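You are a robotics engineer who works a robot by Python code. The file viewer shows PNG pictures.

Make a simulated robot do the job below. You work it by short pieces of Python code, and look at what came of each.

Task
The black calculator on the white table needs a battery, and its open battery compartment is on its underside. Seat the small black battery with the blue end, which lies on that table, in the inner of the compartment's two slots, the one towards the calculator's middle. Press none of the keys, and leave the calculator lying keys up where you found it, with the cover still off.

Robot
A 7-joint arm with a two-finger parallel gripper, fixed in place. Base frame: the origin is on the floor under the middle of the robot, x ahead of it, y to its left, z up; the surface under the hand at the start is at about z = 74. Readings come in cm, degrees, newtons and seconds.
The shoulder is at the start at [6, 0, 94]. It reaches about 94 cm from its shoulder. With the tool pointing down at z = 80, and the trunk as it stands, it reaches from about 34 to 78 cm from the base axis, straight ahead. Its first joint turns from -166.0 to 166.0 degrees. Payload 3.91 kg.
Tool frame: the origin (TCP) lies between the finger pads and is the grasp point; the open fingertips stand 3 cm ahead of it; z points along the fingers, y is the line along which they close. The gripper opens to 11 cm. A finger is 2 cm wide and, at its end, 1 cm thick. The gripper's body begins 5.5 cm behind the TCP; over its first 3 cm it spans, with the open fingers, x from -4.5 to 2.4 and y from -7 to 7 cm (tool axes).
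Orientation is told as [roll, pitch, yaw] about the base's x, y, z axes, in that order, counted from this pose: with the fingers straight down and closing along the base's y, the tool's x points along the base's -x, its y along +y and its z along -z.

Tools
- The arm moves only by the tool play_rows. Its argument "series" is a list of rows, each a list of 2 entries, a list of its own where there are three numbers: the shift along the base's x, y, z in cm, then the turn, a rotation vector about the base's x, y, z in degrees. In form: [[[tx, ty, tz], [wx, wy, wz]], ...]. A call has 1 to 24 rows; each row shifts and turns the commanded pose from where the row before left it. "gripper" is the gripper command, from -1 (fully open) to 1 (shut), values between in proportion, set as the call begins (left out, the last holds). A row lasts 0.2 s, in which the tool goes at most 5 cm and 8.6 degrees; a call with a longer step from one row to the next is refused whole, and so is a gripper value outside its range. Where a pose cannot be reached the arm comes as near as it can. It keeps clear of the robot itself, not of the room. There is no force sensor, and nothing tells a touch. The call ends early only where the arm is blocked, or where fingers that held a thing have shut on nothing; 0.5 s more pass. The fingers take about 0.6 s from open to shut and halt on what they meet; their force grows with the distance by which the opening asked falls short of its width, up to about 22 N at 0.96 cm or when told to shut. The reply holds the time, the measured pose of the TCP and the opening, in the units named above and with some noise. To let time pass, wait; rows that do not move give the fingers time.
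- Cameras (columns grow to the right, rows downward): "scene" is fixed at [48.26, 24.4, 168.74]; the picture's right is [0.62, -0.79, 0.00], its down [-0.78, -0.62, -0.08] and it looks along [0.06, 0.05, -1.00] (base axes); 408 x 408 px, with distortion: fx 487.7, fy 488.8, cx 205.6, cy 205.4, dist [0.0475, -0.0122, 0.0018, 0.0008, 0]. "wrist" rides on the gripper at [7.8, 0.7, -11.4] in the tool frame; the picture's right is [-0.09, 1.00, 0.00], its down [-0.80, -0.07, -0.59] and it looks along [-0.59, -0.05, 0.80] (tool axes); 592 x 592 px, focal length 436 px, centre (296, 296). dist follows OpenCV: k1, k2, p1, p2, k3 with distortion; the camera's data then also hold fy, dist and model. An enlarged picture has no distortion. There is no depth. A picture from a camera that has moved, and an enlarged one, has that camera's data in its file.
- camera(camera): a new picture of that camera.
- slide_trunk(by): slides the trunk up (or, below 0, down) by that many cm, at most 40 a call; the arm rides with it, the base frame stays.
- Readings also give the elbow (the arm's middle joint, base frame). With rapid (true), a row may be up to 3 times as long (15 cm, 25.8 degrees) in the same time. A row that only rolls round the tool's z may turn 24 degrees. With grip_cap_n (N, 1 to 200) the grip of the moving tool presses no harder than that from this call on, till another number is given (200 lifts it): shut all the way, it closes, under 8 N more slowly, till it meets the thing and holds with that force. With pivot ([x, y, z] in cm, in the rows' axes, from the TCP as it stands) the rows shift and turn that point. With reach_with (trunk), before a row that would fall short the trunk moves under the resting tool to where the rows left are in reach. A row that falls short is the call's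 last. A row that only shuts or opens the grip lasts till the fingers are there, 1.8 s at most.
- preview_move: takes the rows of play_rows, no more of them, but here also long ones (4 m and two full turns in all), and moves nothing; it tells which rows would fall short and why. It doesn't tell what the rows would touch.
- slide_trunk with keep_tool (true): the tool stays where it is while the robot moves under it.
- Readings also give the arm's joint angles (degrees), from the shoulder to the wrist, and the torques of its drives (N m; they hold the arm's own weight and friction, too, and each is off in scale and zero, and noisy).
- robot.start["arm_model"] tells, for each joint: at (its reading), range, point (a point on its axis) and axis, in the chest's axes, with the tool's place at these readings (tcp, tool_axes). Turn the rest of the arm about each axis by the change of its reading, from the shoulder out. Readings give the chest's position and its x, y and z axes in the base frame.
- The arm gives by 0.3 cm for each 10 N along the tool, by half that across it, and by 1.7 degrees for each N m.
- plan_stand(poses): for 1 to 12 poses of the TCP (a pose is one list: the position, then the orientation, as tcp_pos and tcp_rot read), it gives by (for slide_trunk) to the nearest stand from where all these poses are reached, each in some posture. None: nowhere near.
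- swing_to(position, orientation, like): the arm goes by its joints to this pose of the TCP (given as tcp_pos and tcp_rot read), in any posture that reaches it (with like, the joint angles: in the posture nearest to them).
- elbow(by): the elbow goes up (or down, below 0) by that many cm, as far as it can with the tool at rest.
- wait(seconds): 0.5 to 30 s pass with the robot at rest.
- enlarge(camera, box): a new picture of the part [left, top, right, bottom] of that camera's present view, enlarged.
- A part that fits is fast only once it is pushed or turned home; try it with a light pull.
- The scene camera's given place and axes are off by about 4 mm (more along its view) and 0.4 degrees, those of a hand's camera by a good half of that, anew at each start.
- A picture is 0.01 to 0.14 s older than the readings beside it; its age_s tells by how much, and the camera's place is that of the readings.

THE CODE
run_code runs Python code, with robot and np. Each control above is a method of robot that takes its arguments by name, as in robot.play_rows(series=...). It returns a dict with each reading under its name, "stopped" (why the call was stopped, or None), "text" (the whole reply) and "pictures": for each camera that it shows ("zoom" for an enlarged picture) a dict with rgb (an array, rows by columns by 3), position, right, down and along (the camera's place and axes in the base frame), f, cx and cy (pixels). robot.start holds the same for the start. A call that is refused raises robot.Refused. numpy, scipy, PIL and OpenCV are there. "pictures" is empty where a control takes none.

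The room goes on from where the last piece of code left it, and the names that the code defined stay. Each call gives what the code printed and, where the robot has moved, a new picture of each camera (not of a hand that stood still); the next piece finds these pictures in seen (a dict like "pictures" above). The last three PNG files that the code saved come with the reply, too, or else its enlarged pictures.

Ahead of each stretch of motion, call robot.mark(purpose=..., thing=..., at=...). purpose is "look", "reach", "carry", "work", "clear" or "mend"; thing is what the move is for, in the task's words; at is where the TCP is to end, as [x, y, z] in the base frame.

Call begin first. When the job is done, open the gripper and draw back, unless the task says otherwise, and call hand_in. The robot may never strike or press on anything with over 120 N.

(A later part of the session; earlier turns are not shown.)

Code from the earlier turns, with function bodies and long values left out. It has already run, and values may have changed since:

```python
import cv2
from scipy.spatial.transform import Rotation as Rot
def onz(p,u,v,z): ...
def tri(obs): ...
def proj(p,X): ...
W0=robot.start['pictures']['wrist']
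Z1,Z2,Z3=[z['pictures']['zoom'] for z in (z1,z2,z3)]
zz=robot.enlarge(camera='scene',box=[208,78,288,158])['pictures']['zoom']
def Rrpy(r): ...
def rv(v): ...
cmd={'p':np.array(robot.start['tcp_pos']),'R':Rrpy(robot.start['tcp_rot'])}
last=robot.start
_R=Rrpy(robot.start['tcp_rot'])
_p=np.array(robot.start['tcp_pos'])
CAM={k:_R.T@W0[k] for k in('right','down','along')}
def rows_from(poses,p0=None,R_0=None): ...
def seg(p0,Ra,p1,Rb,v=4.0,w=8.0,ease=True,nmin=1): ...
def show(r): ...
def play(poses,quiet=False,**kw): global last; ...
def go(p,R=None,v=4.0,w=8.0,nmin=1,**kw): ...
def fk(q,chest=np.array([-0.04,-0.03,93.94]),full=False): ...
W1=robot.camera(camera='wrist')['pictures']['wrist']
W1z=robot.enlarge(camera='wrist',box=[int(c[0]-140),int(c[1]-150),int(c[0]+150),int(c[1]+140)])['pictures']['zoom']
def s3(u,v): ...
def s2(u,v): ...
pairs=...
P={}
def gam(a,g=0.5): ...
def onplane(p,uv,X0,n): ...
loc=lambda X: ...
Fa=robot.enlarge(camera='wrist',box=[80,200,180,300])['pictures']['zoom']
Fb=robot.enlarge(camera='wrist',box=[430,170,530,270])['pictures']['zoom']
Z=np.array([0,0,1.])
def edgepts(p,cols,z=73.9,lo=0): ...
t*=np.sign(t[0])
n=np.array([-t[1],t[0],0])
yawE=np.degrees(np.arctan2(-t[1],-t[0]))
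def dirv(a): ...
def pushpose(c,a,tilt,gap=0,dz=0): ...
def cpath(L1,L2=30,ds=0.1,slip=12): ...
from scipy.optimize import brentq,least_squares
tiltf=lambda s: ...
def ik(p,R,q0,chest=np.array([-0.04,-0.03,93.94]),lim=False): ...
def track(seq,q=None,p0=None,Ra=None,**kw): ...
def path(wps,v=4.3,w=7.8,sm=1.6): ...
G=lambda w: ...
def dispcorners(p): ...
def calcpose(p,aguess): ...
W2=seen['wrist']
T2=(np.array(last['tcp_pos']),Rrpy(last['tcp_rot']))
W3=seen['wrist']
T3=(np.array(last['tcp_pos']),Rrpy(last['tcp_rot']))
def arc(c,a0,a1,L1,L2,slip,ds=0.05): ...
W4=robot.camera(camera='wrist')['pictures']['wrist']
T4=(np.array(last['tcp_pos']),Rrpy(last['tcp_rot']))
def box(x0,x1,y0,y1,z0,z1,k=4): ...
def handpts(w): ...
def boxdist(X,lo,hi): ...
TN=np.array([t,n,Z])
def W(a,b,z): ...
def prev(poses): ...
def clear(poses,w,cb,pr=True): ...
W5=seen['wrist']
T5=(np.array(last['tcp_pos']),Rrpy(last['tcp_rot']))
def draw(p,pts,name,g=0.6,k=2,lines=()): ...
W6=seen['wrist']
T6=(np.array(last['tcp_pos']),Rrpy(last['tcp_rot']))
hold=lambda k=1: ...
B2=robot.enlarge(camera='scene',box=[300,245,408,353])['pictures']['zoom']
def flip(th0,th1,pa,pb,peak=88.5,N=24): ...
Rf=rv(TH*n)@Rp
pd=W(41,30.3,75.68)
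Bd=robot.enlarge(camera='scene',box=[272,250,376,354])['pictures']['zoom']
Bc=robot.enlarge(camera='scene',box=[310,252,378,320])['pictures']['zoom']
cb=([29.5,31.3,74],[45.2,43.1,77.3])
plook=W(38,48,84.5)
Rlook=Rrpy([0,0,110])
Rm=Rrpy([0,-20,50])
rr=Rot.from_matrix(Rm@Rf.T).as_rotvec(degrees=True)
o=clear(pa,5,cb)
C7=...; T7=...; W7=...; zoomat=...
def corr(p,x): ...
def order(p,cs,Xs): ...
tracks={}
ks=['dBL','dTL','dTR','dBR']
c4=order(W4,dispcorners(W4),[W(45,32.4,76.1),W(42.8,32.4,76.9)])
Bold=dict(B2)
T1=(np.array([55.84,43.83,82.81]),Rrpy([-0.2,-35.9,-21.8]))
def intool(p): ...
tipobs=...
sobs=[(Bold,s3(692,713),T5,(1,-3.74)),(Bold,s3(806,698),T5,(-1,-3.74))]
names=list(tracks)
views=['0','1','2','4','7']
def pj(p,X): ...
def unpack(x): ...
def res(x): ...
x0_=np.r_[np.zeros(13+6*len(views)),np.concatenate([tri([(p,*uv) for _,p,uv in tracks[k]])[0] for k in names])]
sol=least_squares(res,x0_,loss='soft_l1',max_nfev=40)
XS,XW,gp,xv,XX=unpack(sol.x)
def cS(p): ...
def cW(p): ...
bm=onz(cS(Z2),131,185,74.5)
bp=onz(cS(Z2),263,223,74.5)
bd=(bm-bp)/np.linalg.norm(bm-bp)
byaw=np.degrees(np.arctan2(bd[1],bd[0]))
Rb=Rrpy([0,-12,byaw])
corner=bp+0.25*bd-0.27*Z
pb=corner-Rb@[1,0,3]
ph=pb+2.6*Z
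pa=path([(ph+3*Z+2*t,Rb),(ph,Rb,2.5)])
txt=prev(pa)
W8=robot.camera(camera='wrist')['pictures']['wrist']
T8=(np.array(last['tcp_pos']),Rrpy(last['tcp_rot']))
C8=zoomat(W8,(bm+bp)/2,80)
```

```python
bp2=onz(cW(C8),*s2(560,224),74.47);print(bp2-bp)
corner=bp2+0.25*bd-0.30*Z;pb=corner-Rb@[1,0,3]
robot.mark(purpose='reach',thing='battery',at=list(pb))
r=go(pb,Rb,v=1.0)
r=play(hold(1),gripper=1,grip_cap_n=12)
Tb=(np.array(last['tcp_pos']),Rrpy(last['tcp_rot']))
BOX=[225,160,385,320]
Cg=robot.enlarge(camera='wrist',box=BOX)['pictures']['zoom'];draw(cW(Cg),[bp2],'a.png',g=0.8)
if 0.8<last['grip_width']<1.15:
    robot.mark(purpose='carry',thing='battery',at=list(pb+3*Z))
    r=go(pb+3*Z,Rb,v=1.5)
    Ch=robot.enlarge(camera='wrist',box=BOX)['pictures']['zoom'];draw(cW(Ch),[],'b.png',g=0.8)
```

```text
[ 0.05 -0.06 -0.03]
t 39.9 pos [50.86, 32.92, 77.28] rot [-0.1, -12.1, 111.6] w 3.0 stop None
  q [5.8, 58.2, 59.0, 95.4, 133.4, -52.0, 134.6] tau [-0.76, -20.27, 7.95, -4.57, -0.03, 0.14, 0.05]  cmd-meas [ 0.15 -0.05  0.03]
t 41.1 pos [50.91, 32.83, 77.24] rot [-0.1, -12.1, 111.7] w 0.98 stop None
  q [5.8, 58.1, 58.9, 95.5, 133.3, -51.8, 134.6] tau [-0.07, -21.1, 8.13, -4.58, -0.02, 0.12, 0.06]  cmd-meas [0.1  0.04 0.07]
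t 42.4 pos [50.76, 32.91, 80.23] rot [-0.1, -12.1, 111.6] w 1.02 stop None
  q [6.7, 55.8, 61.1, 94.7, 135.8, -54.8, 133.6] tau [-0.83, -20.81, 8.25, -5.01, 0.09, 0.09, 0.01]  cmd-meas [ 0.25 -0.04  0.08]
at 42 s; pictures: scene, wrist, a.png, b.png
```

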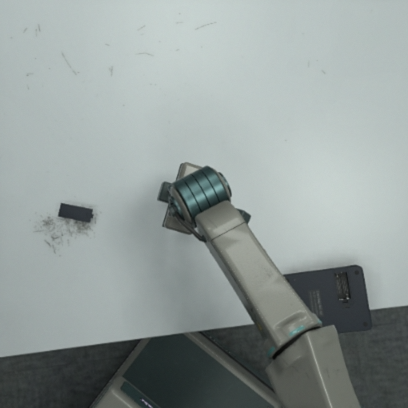

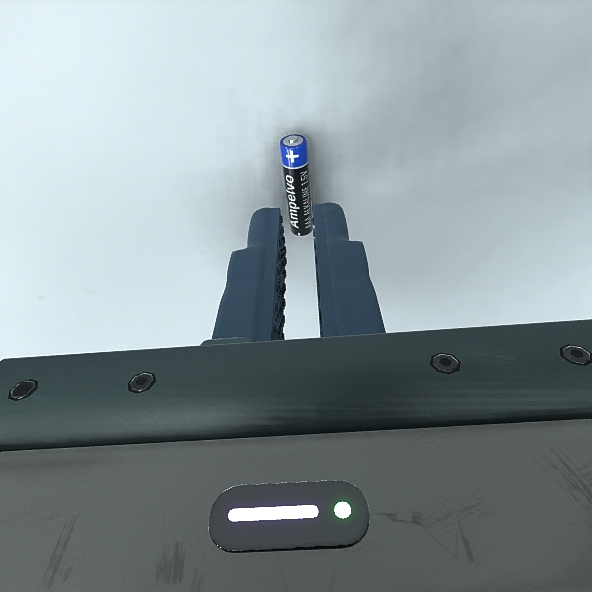

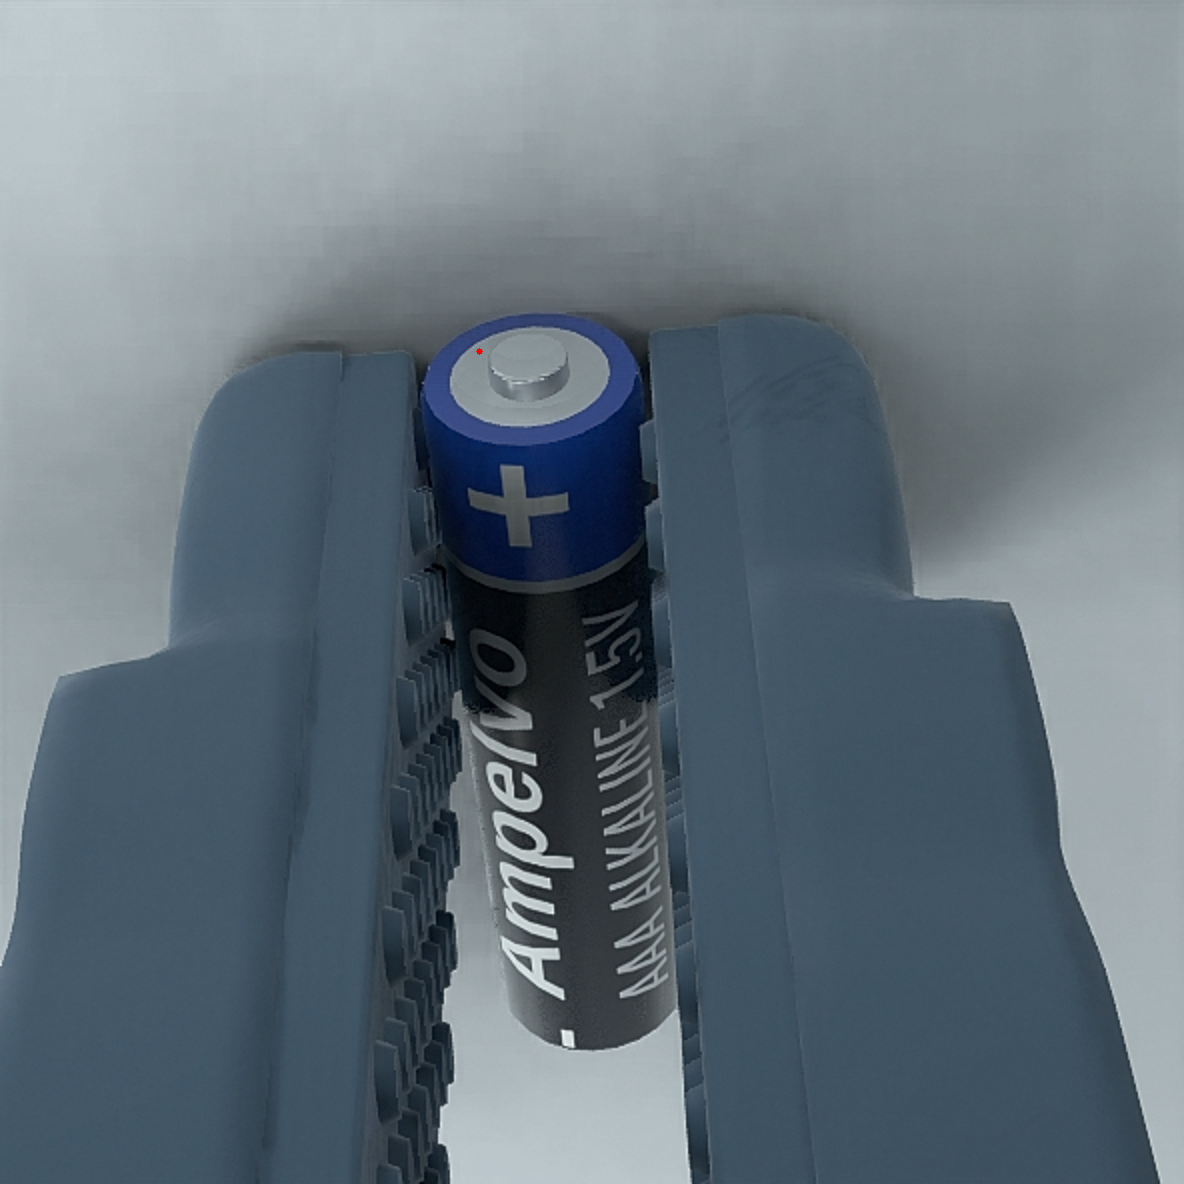

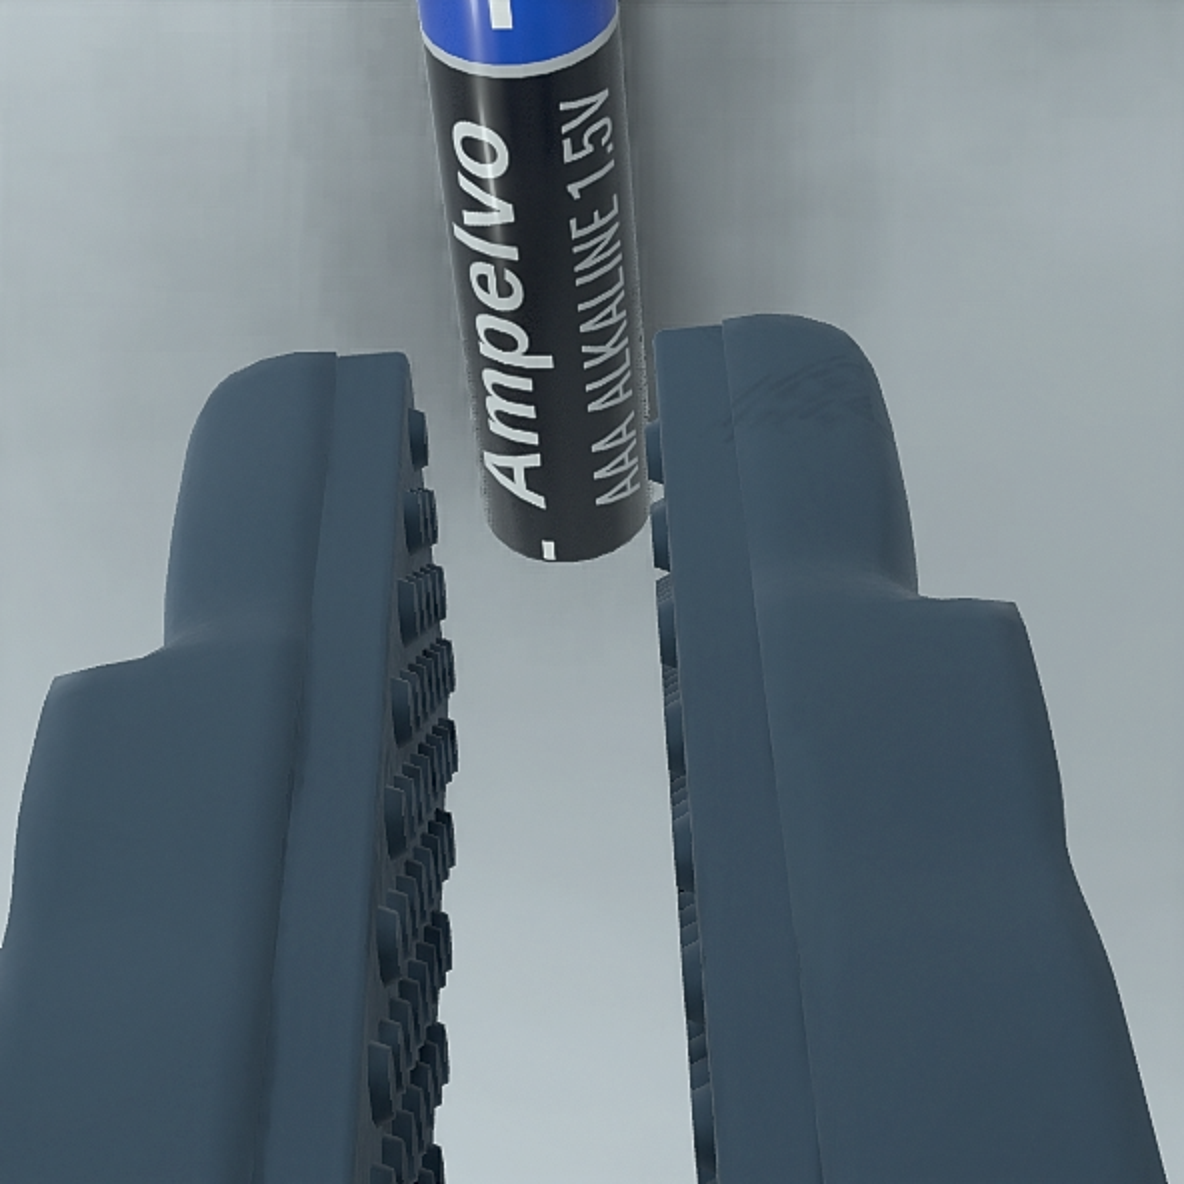

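```python
print(last['text'])
rr_=robot.camera(camera='wrist');print(rr_['text'])
W9=rr_['pictures']['wrist'];C9=zoomat(W9,(bm+bp)/2,80);draw(cW(C9),[bp2,bp2+4.44*bd+0.525*Z],'a.png',g=0.8)
```

```text
clock: 42.4
tcp_pos: [50.76, 32.91, 80.23]
tcp_rot: [-0.1, -12.1, 111.6]
grip_width: 1.02
joint angles: [6.7, 55.8, 61.1, 94.7, 135.8, -54.8, 133.6]
joint torques: [-0.83, -20.81, 8.25, -5.01, 0.09, 0.09, 0.01]
elbow: [38.87, -0.41, 113.89]
joints allow a turn about the tool's z of: [50.0, -320.0]
trunk travel left (down, up): [-38.5, 22.5]
chest position: [-0.01, -0.03, 93.96]
chest axes: [[1.0, 0.0, -0.0001], [0.0, 1.0, -0.0001], [0.0001, 0.0001, 1.0]]
taken
at 43 s; pictures: a.png
```

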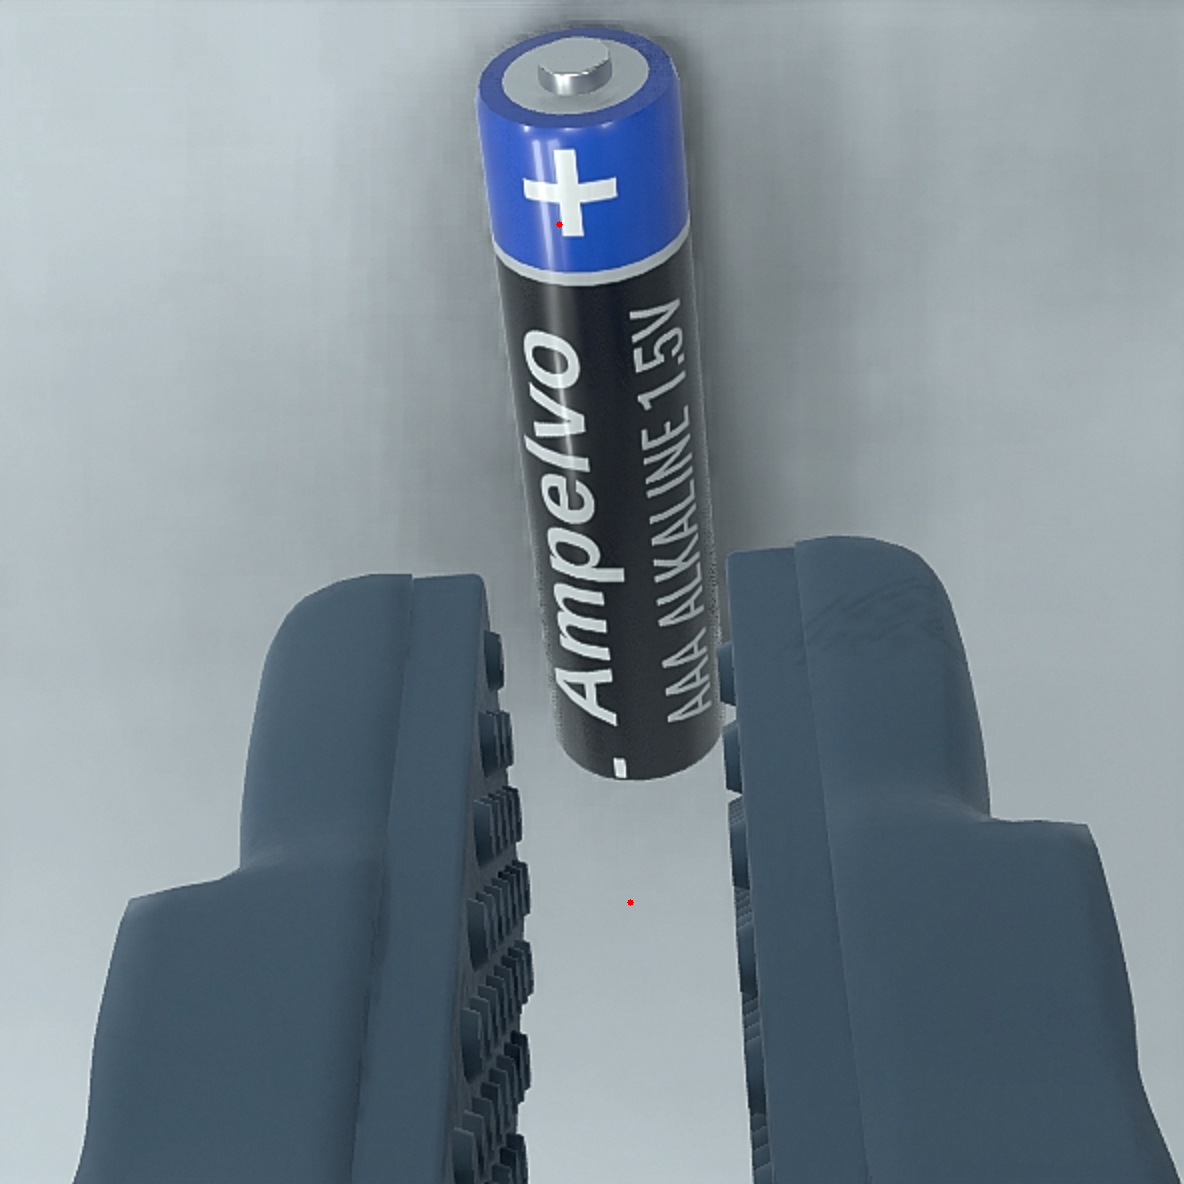

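```python
r=robot.wait(seconds=0.5);last=r;show(r)
W9=robot.camera(camera='wrist')['pictures']['wrist'];C9=robot.enlarge(camera='wrist',box=[215,120,375,280])['pictures']['zoom'];draw(cW(C9),[],'a.png',g=0.8)
print(np.linalg.norm(onz(cW(C9),*s2(575,55+74),74.47)-onz(cW(C9),*s2(640,779+74),75.0)+0.525*Z))
```

```text
t 43.2 pos [50.76, 32.94, 80.21] rot [-0.1, -12.1, 111.6] w 0.0 stop None
  q [6.7, 55.8, 61.0, 94.7, 135.8, -54.8, 133.6] tau [-0.42, -20.05, 8.21, -5.07, 0.05, 0.06, -0.03]  cmd-meas [ 0.25 -0.07  0.1 ]
4.389879141801525
at 43 s; pictures: scene, wrist, a.png
```

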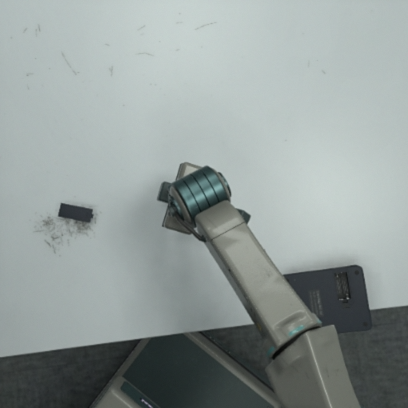

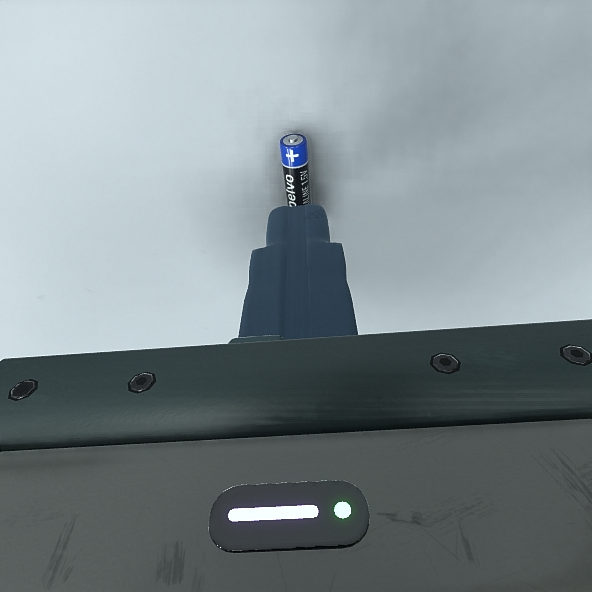

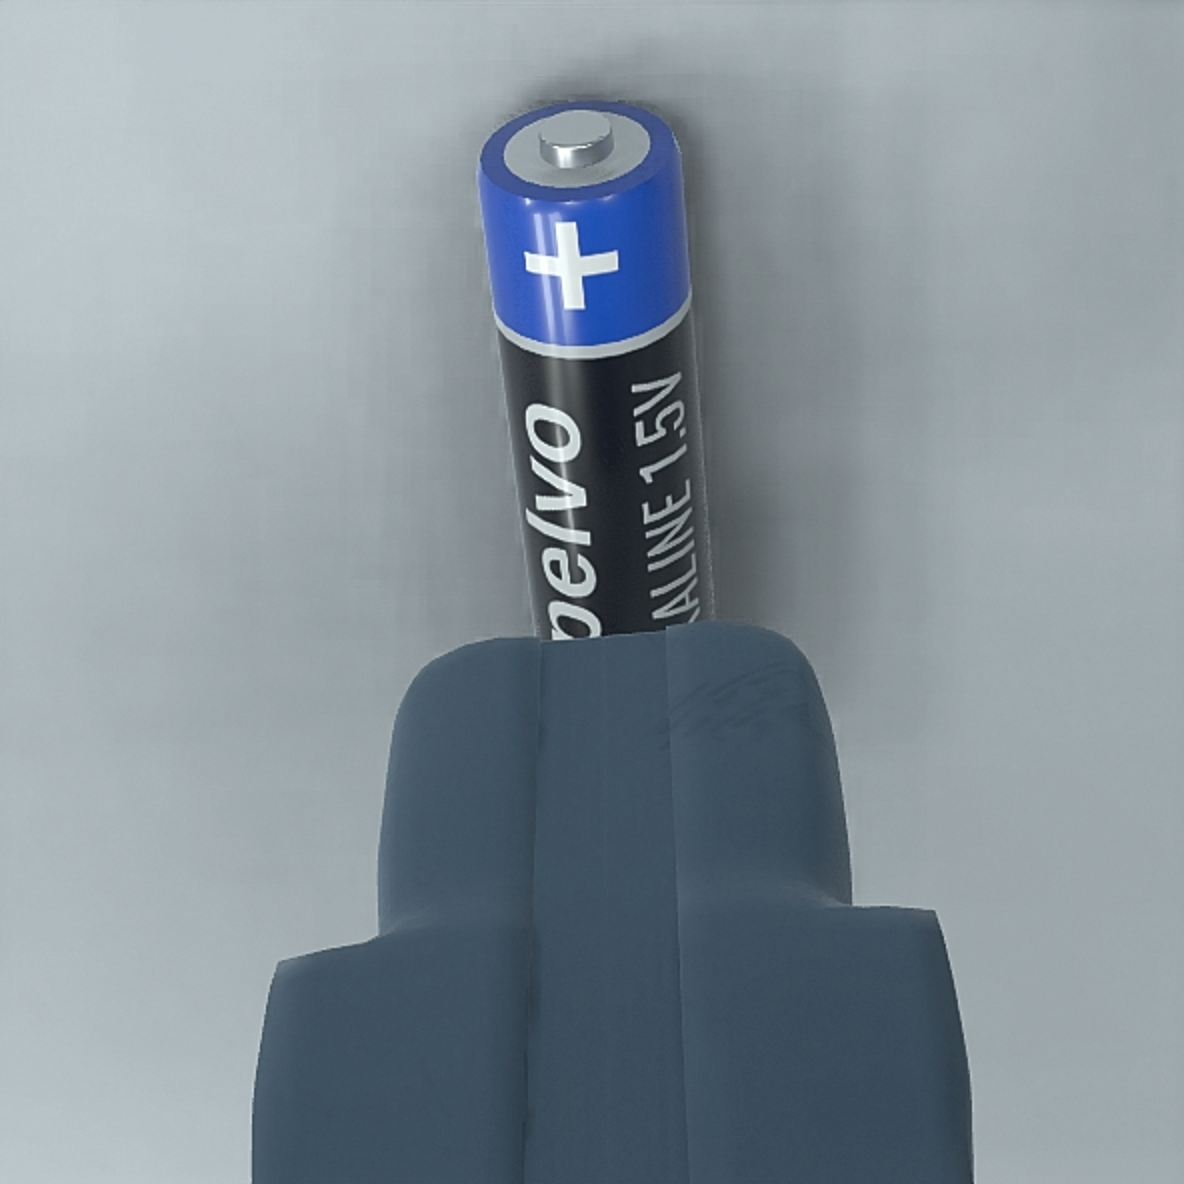

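```python
print(proj(cW(intool(C9)),[1,0,3])*2,'seen 603,636')
print(Rrpy(last['tcp_rot']).T@(C9['position']-np.array(last['tcp_pos'])),CAM['position'])
bp3=onz(cW(C9),*s2(576,129),74.47);bm3=onz(cW(C9),*s2(641,853),75.0);bm3[2]=74.47;bd3=(bm3-bp3)/np.linalg.norm(bm3-bp3);byaw3=np.degrees(np.arctan2(bd3[1],bd3[0]));print(bp3,byaw3)
Rb=Rrpy([0,-12,byaw3]);corner=bp3+0.25*bd3-0.28*Z;pb=corner-Rb@[1,0,3]
robot.mark(purpose='mend',thing='battery',at=list(pb))
mid=pb.copy();mid[2]+=2.0
r=play(path([(mid,Rb,0.6),(pb,Rb,0.8)]),gripper=G(2.8),grip_cap_n=200)
C10=robot.enlarge(camera='wrist',box=BOX)['pictures']['zoom'];draw(cW(C10),[bp3],'a.png',g=0.8)
```

```text
[603.98 631.61] seen 603,636
[  7.91   0.56 -11.56] [  7.74   0.61 -11.35]
[51.42 31.36 74.47] 111.40735339591927
t 44.8 pos [51.12, 31.94, 77.31] rot [0.0, -12.0, 111.0] w 2.8 stop None
  q [6.9, 57.5, 58.7, 96.1, 134.0, -51.6, 134.0] tau [-0.46, -20.79, 8.08, -4.77, -0.02, 0.16, 0.03]  cmd-meas [ 0.07 -0.02  0.02]
at 45 s; pictures: scene, wrist, a.png
```

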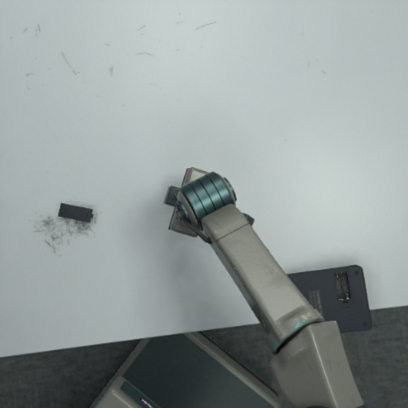

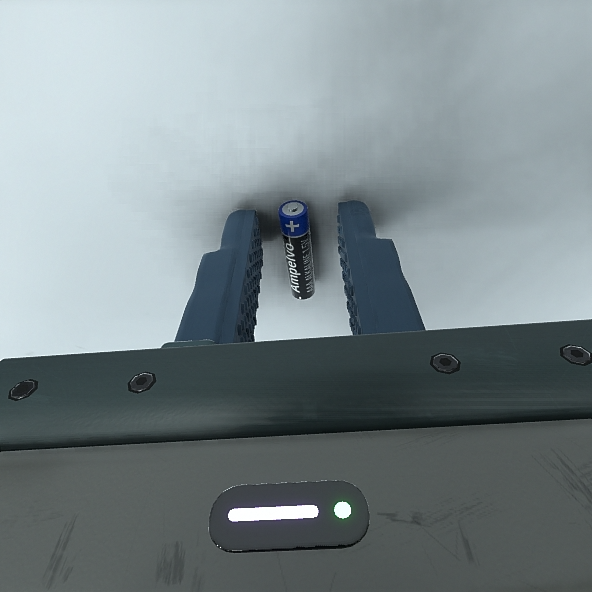

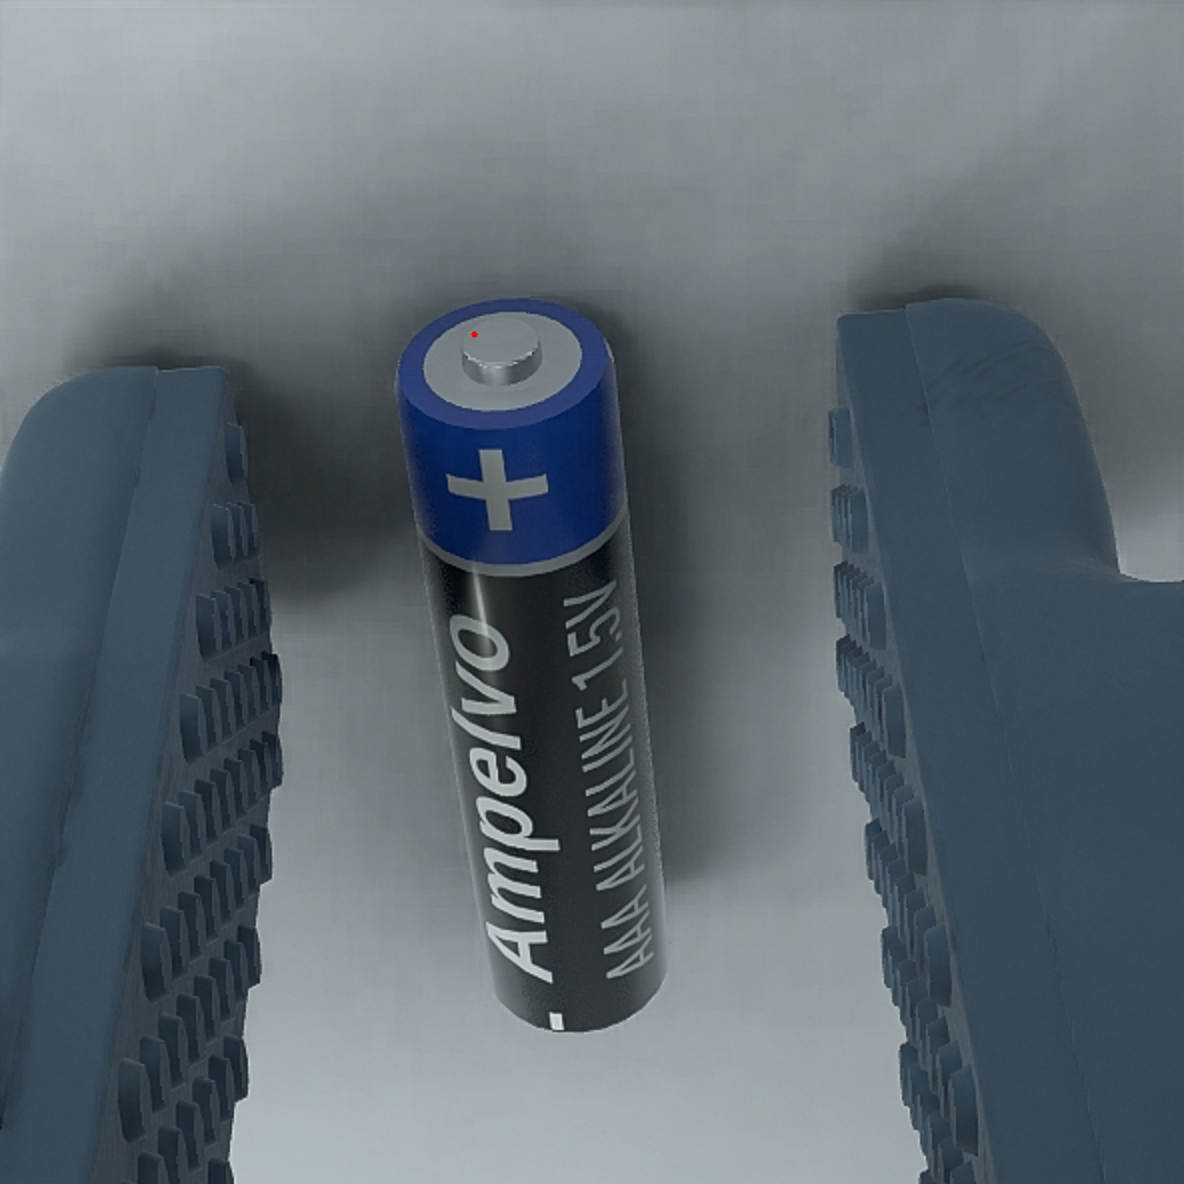

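```python
robot.mark(purpose='mend',thing='battery',at=list(pb))
r=play(hold(2),gripper=1)
Tb=(np.array(last['tcp_pos']),Rrpy(last['tcp_rot']))
Cg=robot.enlarge(camera='wrist',box=BOX)['pictures']['zoom'];draw(cW(Cg),[],'a.png',g=0.8)
if 0.8<last['grip_width']<1.15:
    robot.mark(purpose='carry',thing='battery',at=list(pb+0.8*Z))
    r=go(pb+0.8*Z,Rb,nmin=2)
    Ch=robot.enlarge(camera='wrist',box=BOX)['pictures']['zoom'];draw(cW(Ch),[],'b.png',g=0.8)
for Wk,Tk in [(W1,T1),(W2,T2),(W3,T3),(W4,T4),(W5,T5),(W6,T6),(W7,T7),(W8,T8),(Cg,Tb)]: print(Tk[1].T@(Wk['position']-Tk[0]),np.round(Tk[1].T@Wk['along'],4).tolist())
```

```text
t 45.6 pos [51.12, 31.95, 77.31] rot [0.0, -12.0, 111.0] w 0.9 stop None
  q [6.9, 57.5, 58.7, 96.1, 134.0, -51.6, 134.0] tau [-0.15, -20.1, 8.18, -4.93, 0.03, 0.08, -0.01]  cmd-meas [ 0.07 -0.03  0.02]
t 46.6 pos [51.05, 31.81, 78.14] rot [-0.1, -11.9, 111.0] w 0.9 stop None
  q [7.5, 57.5, 60.1, 95.9, 133.6, -52.9, 134.4] tau [-0.74, -20.86, 8.0, -4.93, 0.06, 0.08, 0.02]  cmd-meas [ 0.14  0.11 -0.01]
[  7.67   0.61 -11.42] [-0.5917, -0.0513, 0.8046]
[  7.62   0.54 -11.39] [-0.5935, -0.0532, 0.803]
[  7.74   0.58 -11.5 ] [-0.5927, -0.0537, 0.8037]
[  7.91   0.72 -11.59] [-0.5933, -0.0505, 0.8034]
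[  7.9    0.86 -11.36] [-0.5933, -0.0509, 0.8033]
[  7.7   0.7 -11.4] [-0.5916, -0.0513, 0.8046]
[  7.92   0.56 -11.38] [-0.5916, -0.0546, 0.8044]
[  7.81   0.68 -11.48] [-0.5911, -0.0542, 0.8049]
[  7.82   0.78 -11.43] [-0.5938, -0.0514, 0.8031]
at 47 s; pictures: scene, wrist, a.png, b.png
```

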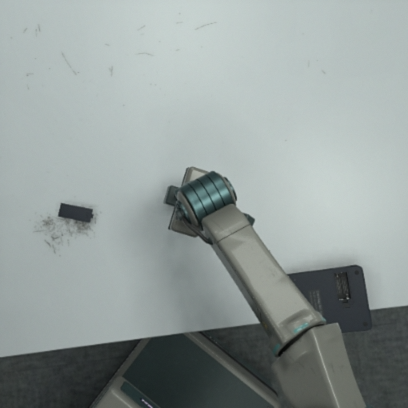

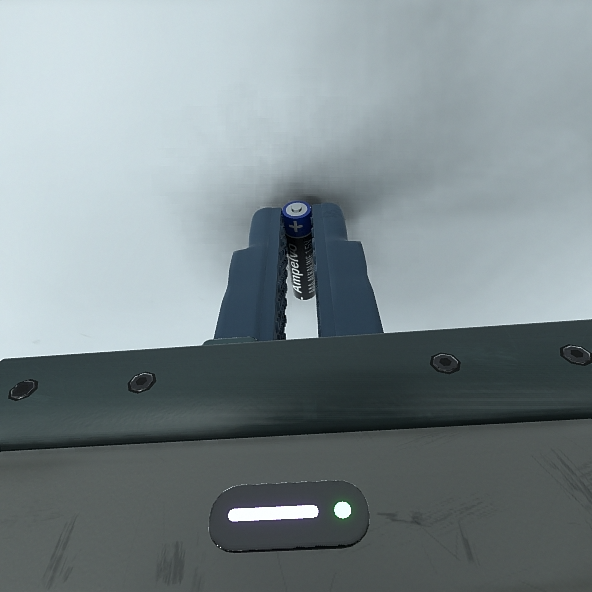

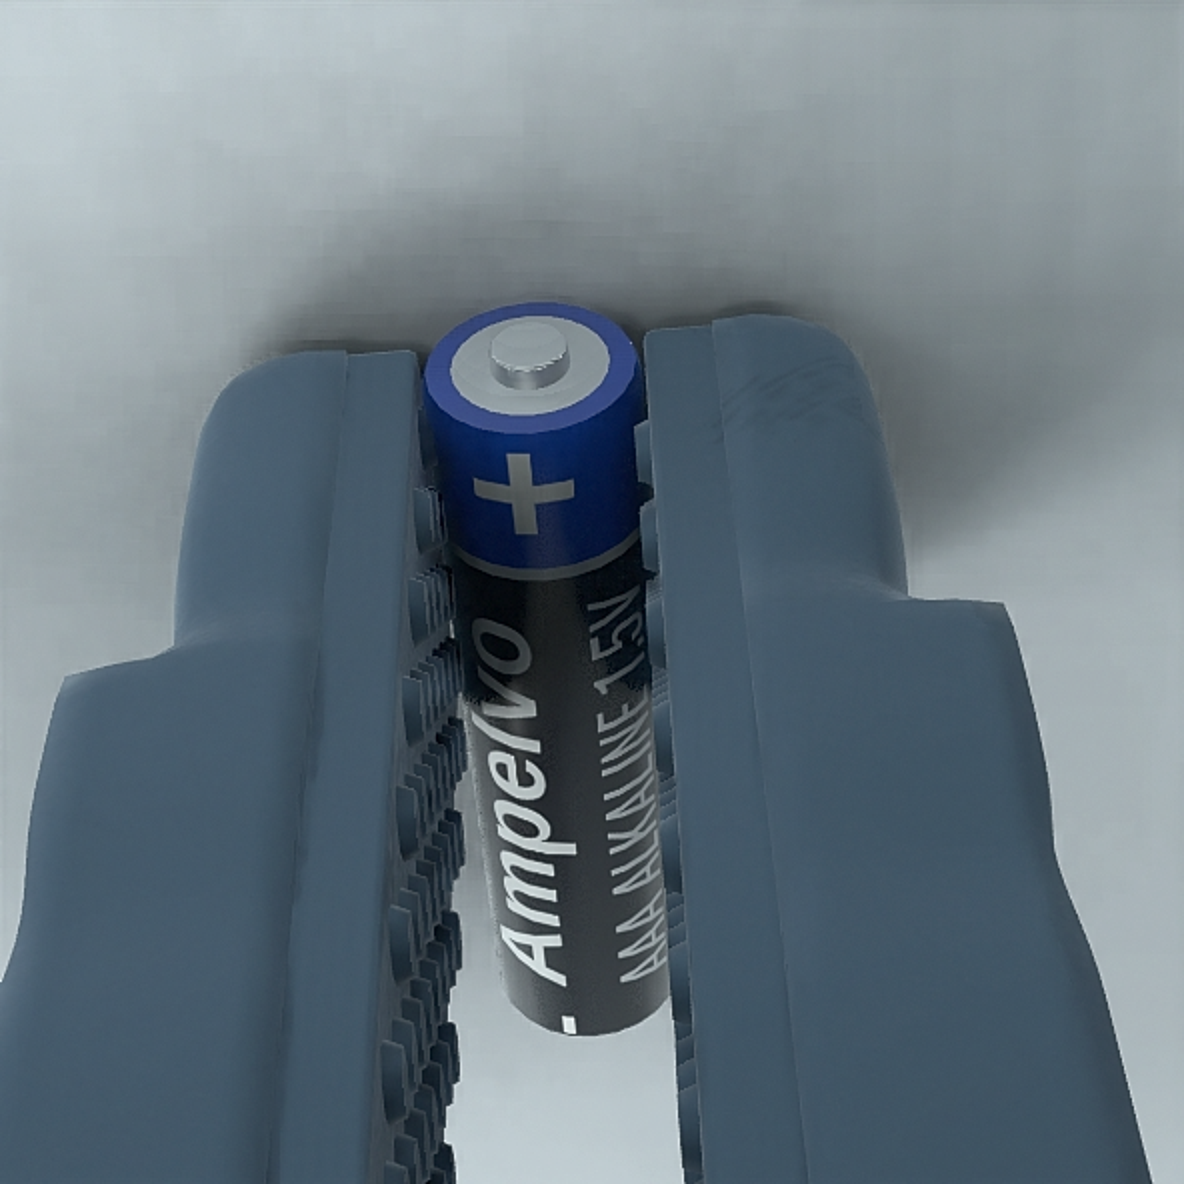

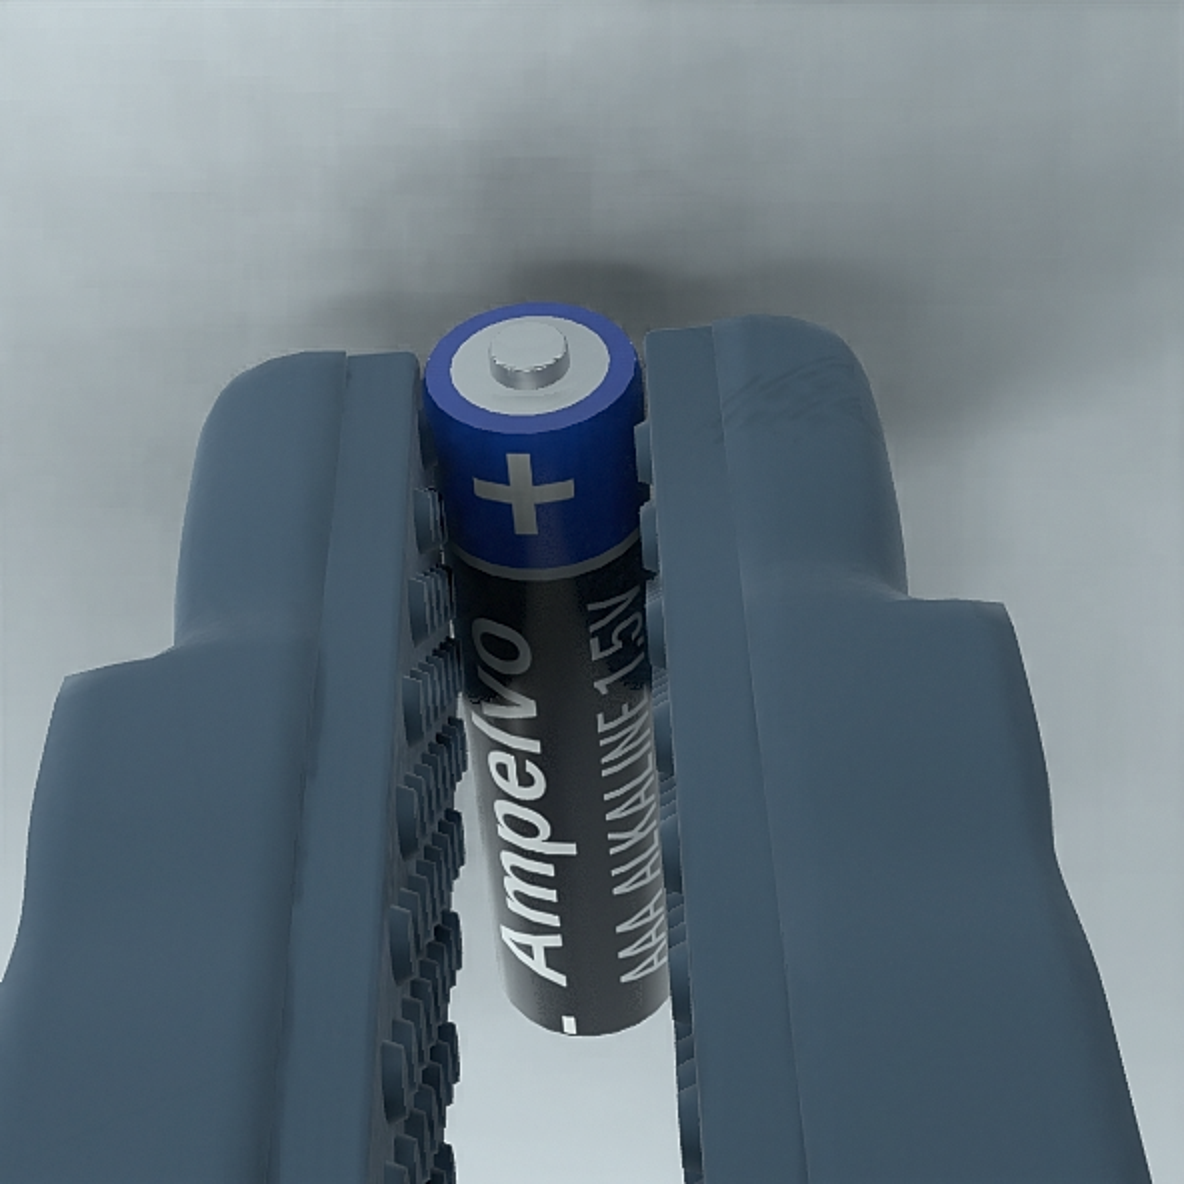

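```python
lst=[(W0,(_p,_R)),(W1,T1),(W2,T2),(W3,T3),(W4,T4),(W5,T5),(W6,T6),(W7,T7),(W8,T8),(Cg,Tb)]
CAM={k:np.mean([Tk[1].T@Wk[k] for Wk,Tk in lst],0) for k in('right','down','along')};CAM['position']=np.mean([Tk[1].T@(Wk['position']-Tk[0]) for Wk,Tk in lst],0)
tips2=[(Fa,(381,109),(1,-5.55,3)),(Fb,(146,134),(1,5.55,3)),(Fa,(467,381),(-1,-5.55,3)),(Fb,(108,422),(-1,5.55,3)),(C9,s2(603,636),(1,0,3)),(C10,s2(227,366),(1,-1.46,3)),(C10,s2(838,313),(1,1.46,3))]
def cT(p,x=None):
    q=corr(intool(p),XT if x is None else x);q['cx']=p['cx']-.5;q['cy']=p['cy']-.5;return q
s_=least_squares(lambda x:np.concatenate([(x-XW)/[.1,.1,.1,.15,.15,.15]]+[(proj(cT(p,x),X)-uv)/3 for p,uv,X in tips2]),XW);XT=s_.x;print(XT,s_.fun[6:]*3)
# battery in tool frame
beta=np.radians(12);bax=np.array([-np.cos(beta),0,np.sin(beta)]);bup=np.array([-np.sin(beta),0,-np.cos(beta)])
def fb(x):
    tip=np.array([x[0],0,x[1]]);return np.r_[proj(cT(Ch),tip)-s2(530,347),proj(cT(Ch),tip+4.42*bax+0.515*bup)-s2(590,1035),(x[1]-2.67)/0.1]
s_=least_squares(fb,[1.2,2.67]);btip=np.array([s_.x[0],0,s_.x[1]]);bneg=btip+4.45*bax;print(btip,s_.fun)
# underside frame: a across (towards outer slot), s along the slot, h up
sl=np.radians(7.1);RC=np.array([np.cos(sl)*t+np.sin(sl)*Z,n,np.cos(sl)*Z-np.sin(sl)*t]).T;OC=W(39.95,37.11,76.12)
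def loc3(p,uv,h): return RC.T@(onplane(cS(p),s3(*uv),OC+RC[:,2]*h,RC[:,2])-OC)
MP={k:loc3(p,uv,h) for k,p,uv,h in [('NI',Bc,(509,860),0),('NO',Bc,(735,832),0),('FI',Bc,(437,386),0),('FO',Bc,(660,359),0),('rI',Bc,(503,966),.15),('rO',Bc,(777,932),.15),('nI',Bc,(584,1008),.15),('nO',Bc,(711,992),.15),('hNI',Bc,(581,919),0),('hNO',Bc,(682,906),0),('hFO',Bc,(675,858),0),('hFI',Bc,(575,869),0),('rFO',Bc,(678,280),.15),('footFO',Bc,(844,367),.22),('lab1',Bd,(564,462),.15),('lab2',Bd,(424,478),.15),('lab3',Bd,(611,779),.15),('lab4',Bd,(470,795),.15),('footNO',Bd,(1095,867),.22)]}
for k in MP: print(k,MP[k])
def Rins(alpha,roll=3): return rv(roll*n)@Rrpy([0,alpha-12,yawE-90])
def inspose(s,h,alpha,a=0.58): R=Rins(alpha);return OC+RC@[a,s,h]-R@bneg,R
print(Rins(18)@bax@TN.T,Rins(18)[:,2]@TN.T)
ph,Rh=inspose(3.4,1.1,18)
pa=path([(cmd['p']+4*Z,Rb),(ph+2.5*Z,Rh),(ph,Rh,1.5)]);txt=prev(pa+[inspose(4.5,-.57,12)]);print(txt)
if 'every row' in txt:
    robot.mark(purpose='carry',thing='battery',at=list(ph));r=play(pa)
    BIG=[120,60,460,400]
    C11=robot.enlarge(camera='wrist',box=BIG)['pictures']['zoom'];draw(cW(C11),[OC+RC@m for m in MP.values()],'a.png')
```

```text
[-0.08  0.17  0.15  0.18 -0.05  0.1 ] [-0.63 -1.3  -0.05 -2.81  2.98  2.16 -1.42  5.62  0.16 -1.86  0.9  -2.26 -2.57 -1.09]
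[1.05 0.   2.78] [-0.8  -0.69  4.03  0.67  1.11]
NI [ 0. -0. -0.]
NO [ 2.29  0.02 -0.  ]
FI [-0.01  4.9   0.  ]
FO [ 2.26  4.9  -0.  ]
rI [-0.24 -1.04  0.15]
rO [ 2.54 -1.01  0.15]
nI [ 0.51 -1.56  0.15]
nO [ 1.8  -1.54  0.15]
hNI [ 0.63 -0.68  0.  ]
hNO [ 1.66 -0.67  0.  ]
hFO [ 1.66 -0.17 -0.  ]
hFI [ 0.65 -0.17 -0.  ]
rFO [2.54 5.69 0.15]
footFO [4.04 4.61 0.22]
lab1 [-3.06  2.33  0.15]
lab2 [-5.26  2.34  0.15]
lab3 [-3.05 -2.67  0.15]
lab4 [-5.26 -2.67  0.15]
footNO [ 4.09 -4.82  0.22]
[-0.02  0.95 -0.31] [-0.05 -0.1  -0.99]
every row is in reach
t 49.6 pos [55.36, -1.72, 81.08] rot [2.8, 5.7, 45.4] w 0.9 stop None
  q [33.4, 41.7, 45.1, 101.6, 144.7, -58.7, 161.8] tau [-0.47, -18.79, 5.49, -5.99, -0.12, -0.18, -0.01]  cmd-meas [-0.04 -0.01  0.23]
at 50 s; pictures: scene, wrist, a.png
```

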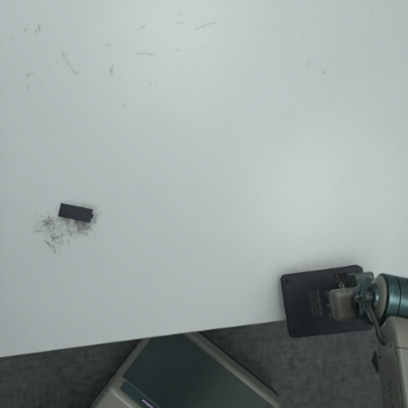

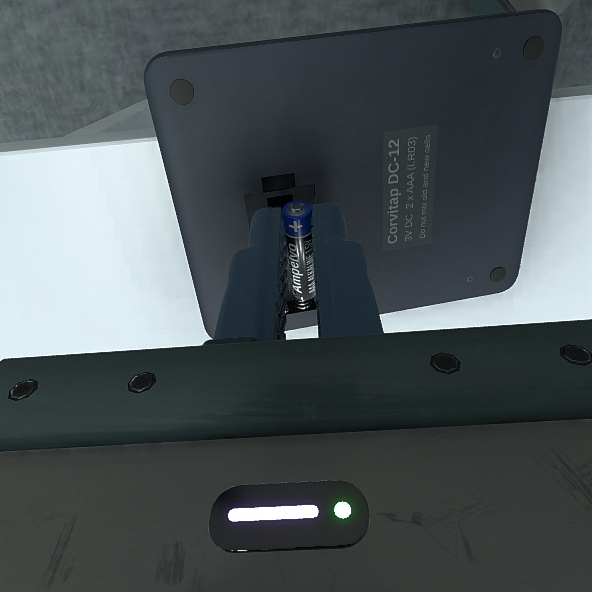

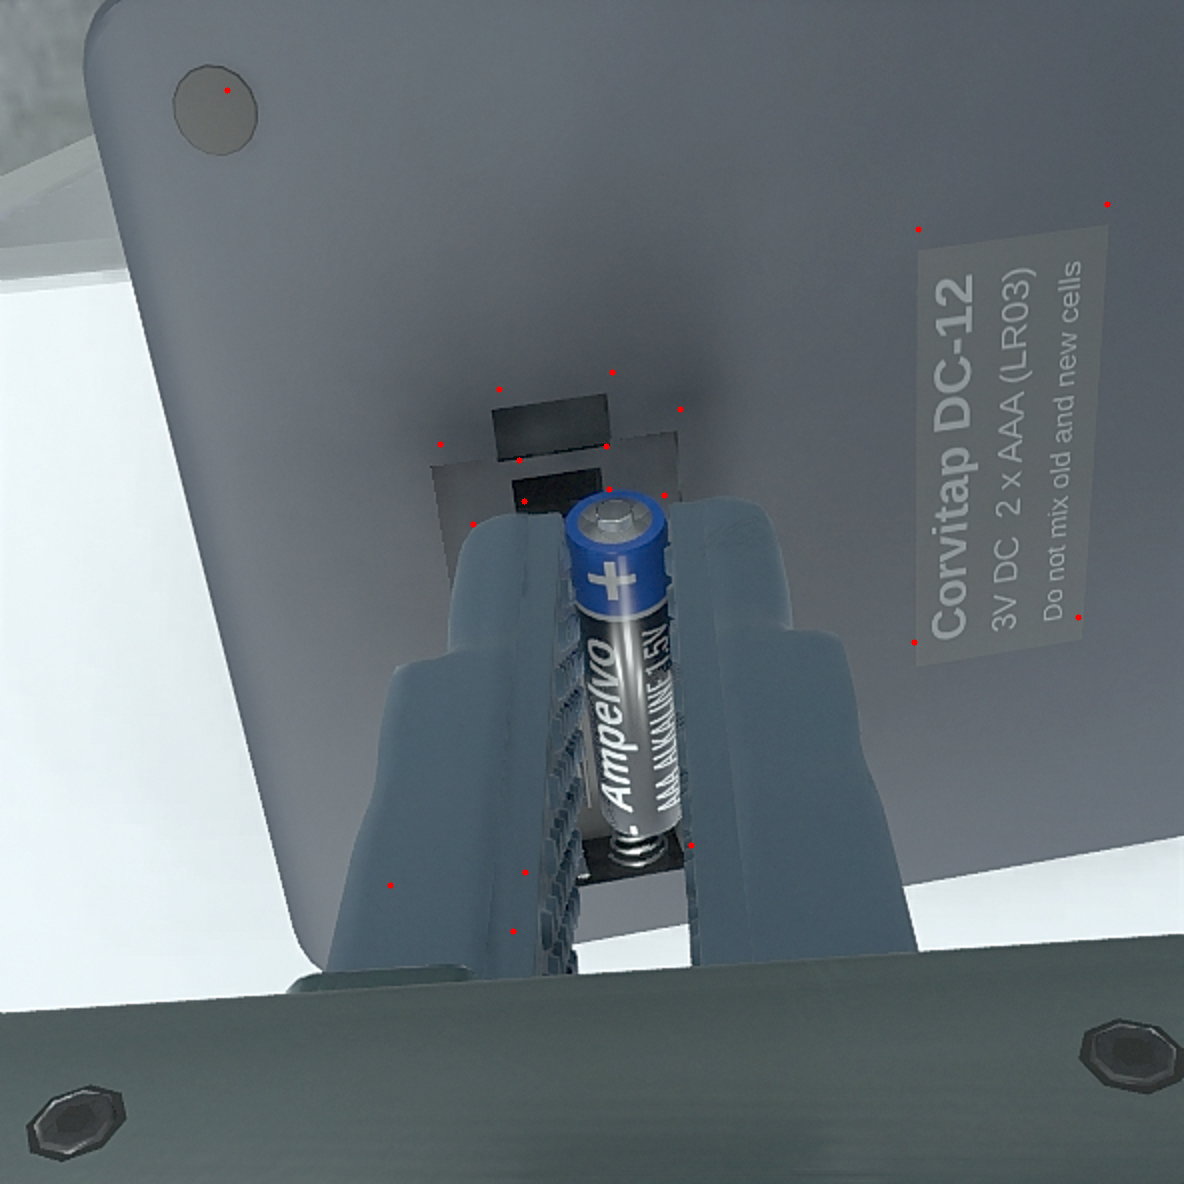

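```python
MP['footFI']=loc3(Bd,(181,367),.22);MP['footNI']=loc3(Bd,(268,960),.22);MP['scrF']=loc3(Bd,(269,355),.15);MP['scrN']=loc3(Bd,(357,949),.15)
W11=robot.camera(camera='wrist')['pictures']['wrist']
ob=[(C11,s2(*uv),MP[k]) for k,uv in [('footNO',(216,110)),('rO',(431,466)),('rI',(677,432)),('nO',(492,410)),('nI',(607,394)),('hNO',(512,481)),('hNI',(601,468)),('lab3',(918,250)),('lab4',(1108,224)),('lab1',(916,666)),('lab2',(1081,639))]]
ob+=[(W11,uv,MP[k]) for k,uv in [('footNI',(533,47.5)),('footFI',(498,274)),('scrN',(497,53)),('scrF',(470,279))]]
def pnp(ob,Rm,pm):
    # returns tool pose (p,R) in the calculator frame
    def f(x):
        R=rv(x[3:])@Rm;return np.concatenate([(proj(cT(p),R.T@(X-pm-x[:3]))-uv) for p,uv,X in ob])
    s=least_squares(f,np.zeros(6),loss='soft_l1',f_scale=0.5);return pm+s.x[:3],rv(s.x[3:])@Rm,np.sqrt(np.mean(s.fun**2))
def rel(): return RC.T@(np.array(last['tcp_pos'])-OC),RC.T@Rrpy(last['tcp_rot'])
pm,Rm=rel();pc,Rc_,e=pnp(ob,Rm,pm);print(pm,pc,Rot.from_matrix(Rc_@Rm.T).as_rotvec(degrees=True),e)
print('neg',pc+Rc_@bneg,'tip',pc+Rc_@btip)
REF=(W11,pc,Rc_)
FE=[MP[k] for k in('footNO','footNI','footFI','scrN','scrF')]+[np.array([a,s,.15]) for a in(-3.5,-4.7) for s in(-2.2,-.2,1.8)]+[np.array([1.15,-1.5,.15])]
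def ortho(p,pc,Rc,X,half,res=0.02):
    k=int(half/res);g=np.arange(-k,k+1)*res;A_,S_=np.meshgrid(g,g);Y=(np.stack([A_,S_,0*A_],-1)+X-pc)@Rc
    c=cT(p);d=Y-c['position'];zc=d@c['along'];U=c['cx']+c['f']*(d@c['right'])/zc;V=c['cy']+c['f']*(d@c['down'])/zc
    im=np.sqrt(p['rgb'].astype(np.float32));im=im-cv2.GaussianBlur(im,(0,0),6)
    return cv2.remap(im,U.astype(np.float32),V.astype(np.float32),cv2.INTER_CUBIC),(U[k,k],V[k,k])
def trackc(p,pg,Rg):
    for sr in (0.7,0.12):
        ob=[]
        for X in FE:
            T_,_=ortho(*REF,X,0.55);I_,uv=ortho(p,pg,Rg,X,0.55+sr)
            if min(uv)<10 or max(uv)>582: continue
            m=cv2.matchTemplate(I_,T_,cv2.TM_CCOEFF_NORMED);j,i=np.unravel_index(m.argmax(),m.shape)
            if m.max()<0.55 or min(i,j)==0 or max(i,j)==len(m)-1: continue
            sp=lambda a,b,c:0.5*(a-c)/(a-2*b+c);k=(len(m)-1)/2
            d=np.array([i-k+sp(*m[j,i-1:i+2]),j-k+sp(*m[j-1:j+2,i]),0])*0.02
            ob.append((p,proj(cT(p),Rg.T@(X+d-pg)),X))
        pg,Rg,e=pnp(ob,Rg,pg)
    return pg,Rg,e,len(ob)
print(trackc(robot.camera(camera='wrist')['pictures']['wrist'],pm,Rm)[::2])
Sref=robot.enlarge(camera='scene',box=[272,250,376,354])['pictures']['zoom']
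def slide():
    p=robot.enlarge(camera='scene',box=[272,250,376,354])['pictures']['zoom'];out=[]
    for (x_,y_) in [(50,112),(80,325)]:
        T_=Bd['rgb'][y_-24:y_+24,x_-24:x_+24];m=cv2.matchTemplate(p['rgb'][y_-64:y_+64,max(0,x_-44):x_+44],T_,cv2.TM_CCOEFF_NORMED);j,i=np.unravel_index(m.argmax(),m.shape)
        sp=lambda a,b,c:0.5*(a-c)/(a-2*b+c)
        out.append(((onz(p,x_+i-20+sp(*m[j,i-1:i+2]),y_+j-40+sp(*m[j-1:j+2,i]),75.2)-onz(p,x_,y_,75.2))@TN.T)[:2])
    return np.array(out)
print(slide())
C12=robot.enlarge(camera='wrist',box=BOX)['pictures']['zoom'];draw(cW(C12),[],'a.png')
```

```text
[1.28 0.54 4.84] [1.31 0.42 4.85] [-0.35  0.18  0.18] 0.5693650374216238
neg [0.61 3.31 0.87] tip [ 0.84 -0.92  2.23]
(array([1.31, 0.42, 4.85]), np.float64(0.007963342575205696))
[[ 0.   -0.  ]
 [ 0.02  0.01]]
at 50 s; pictures: a.png
```

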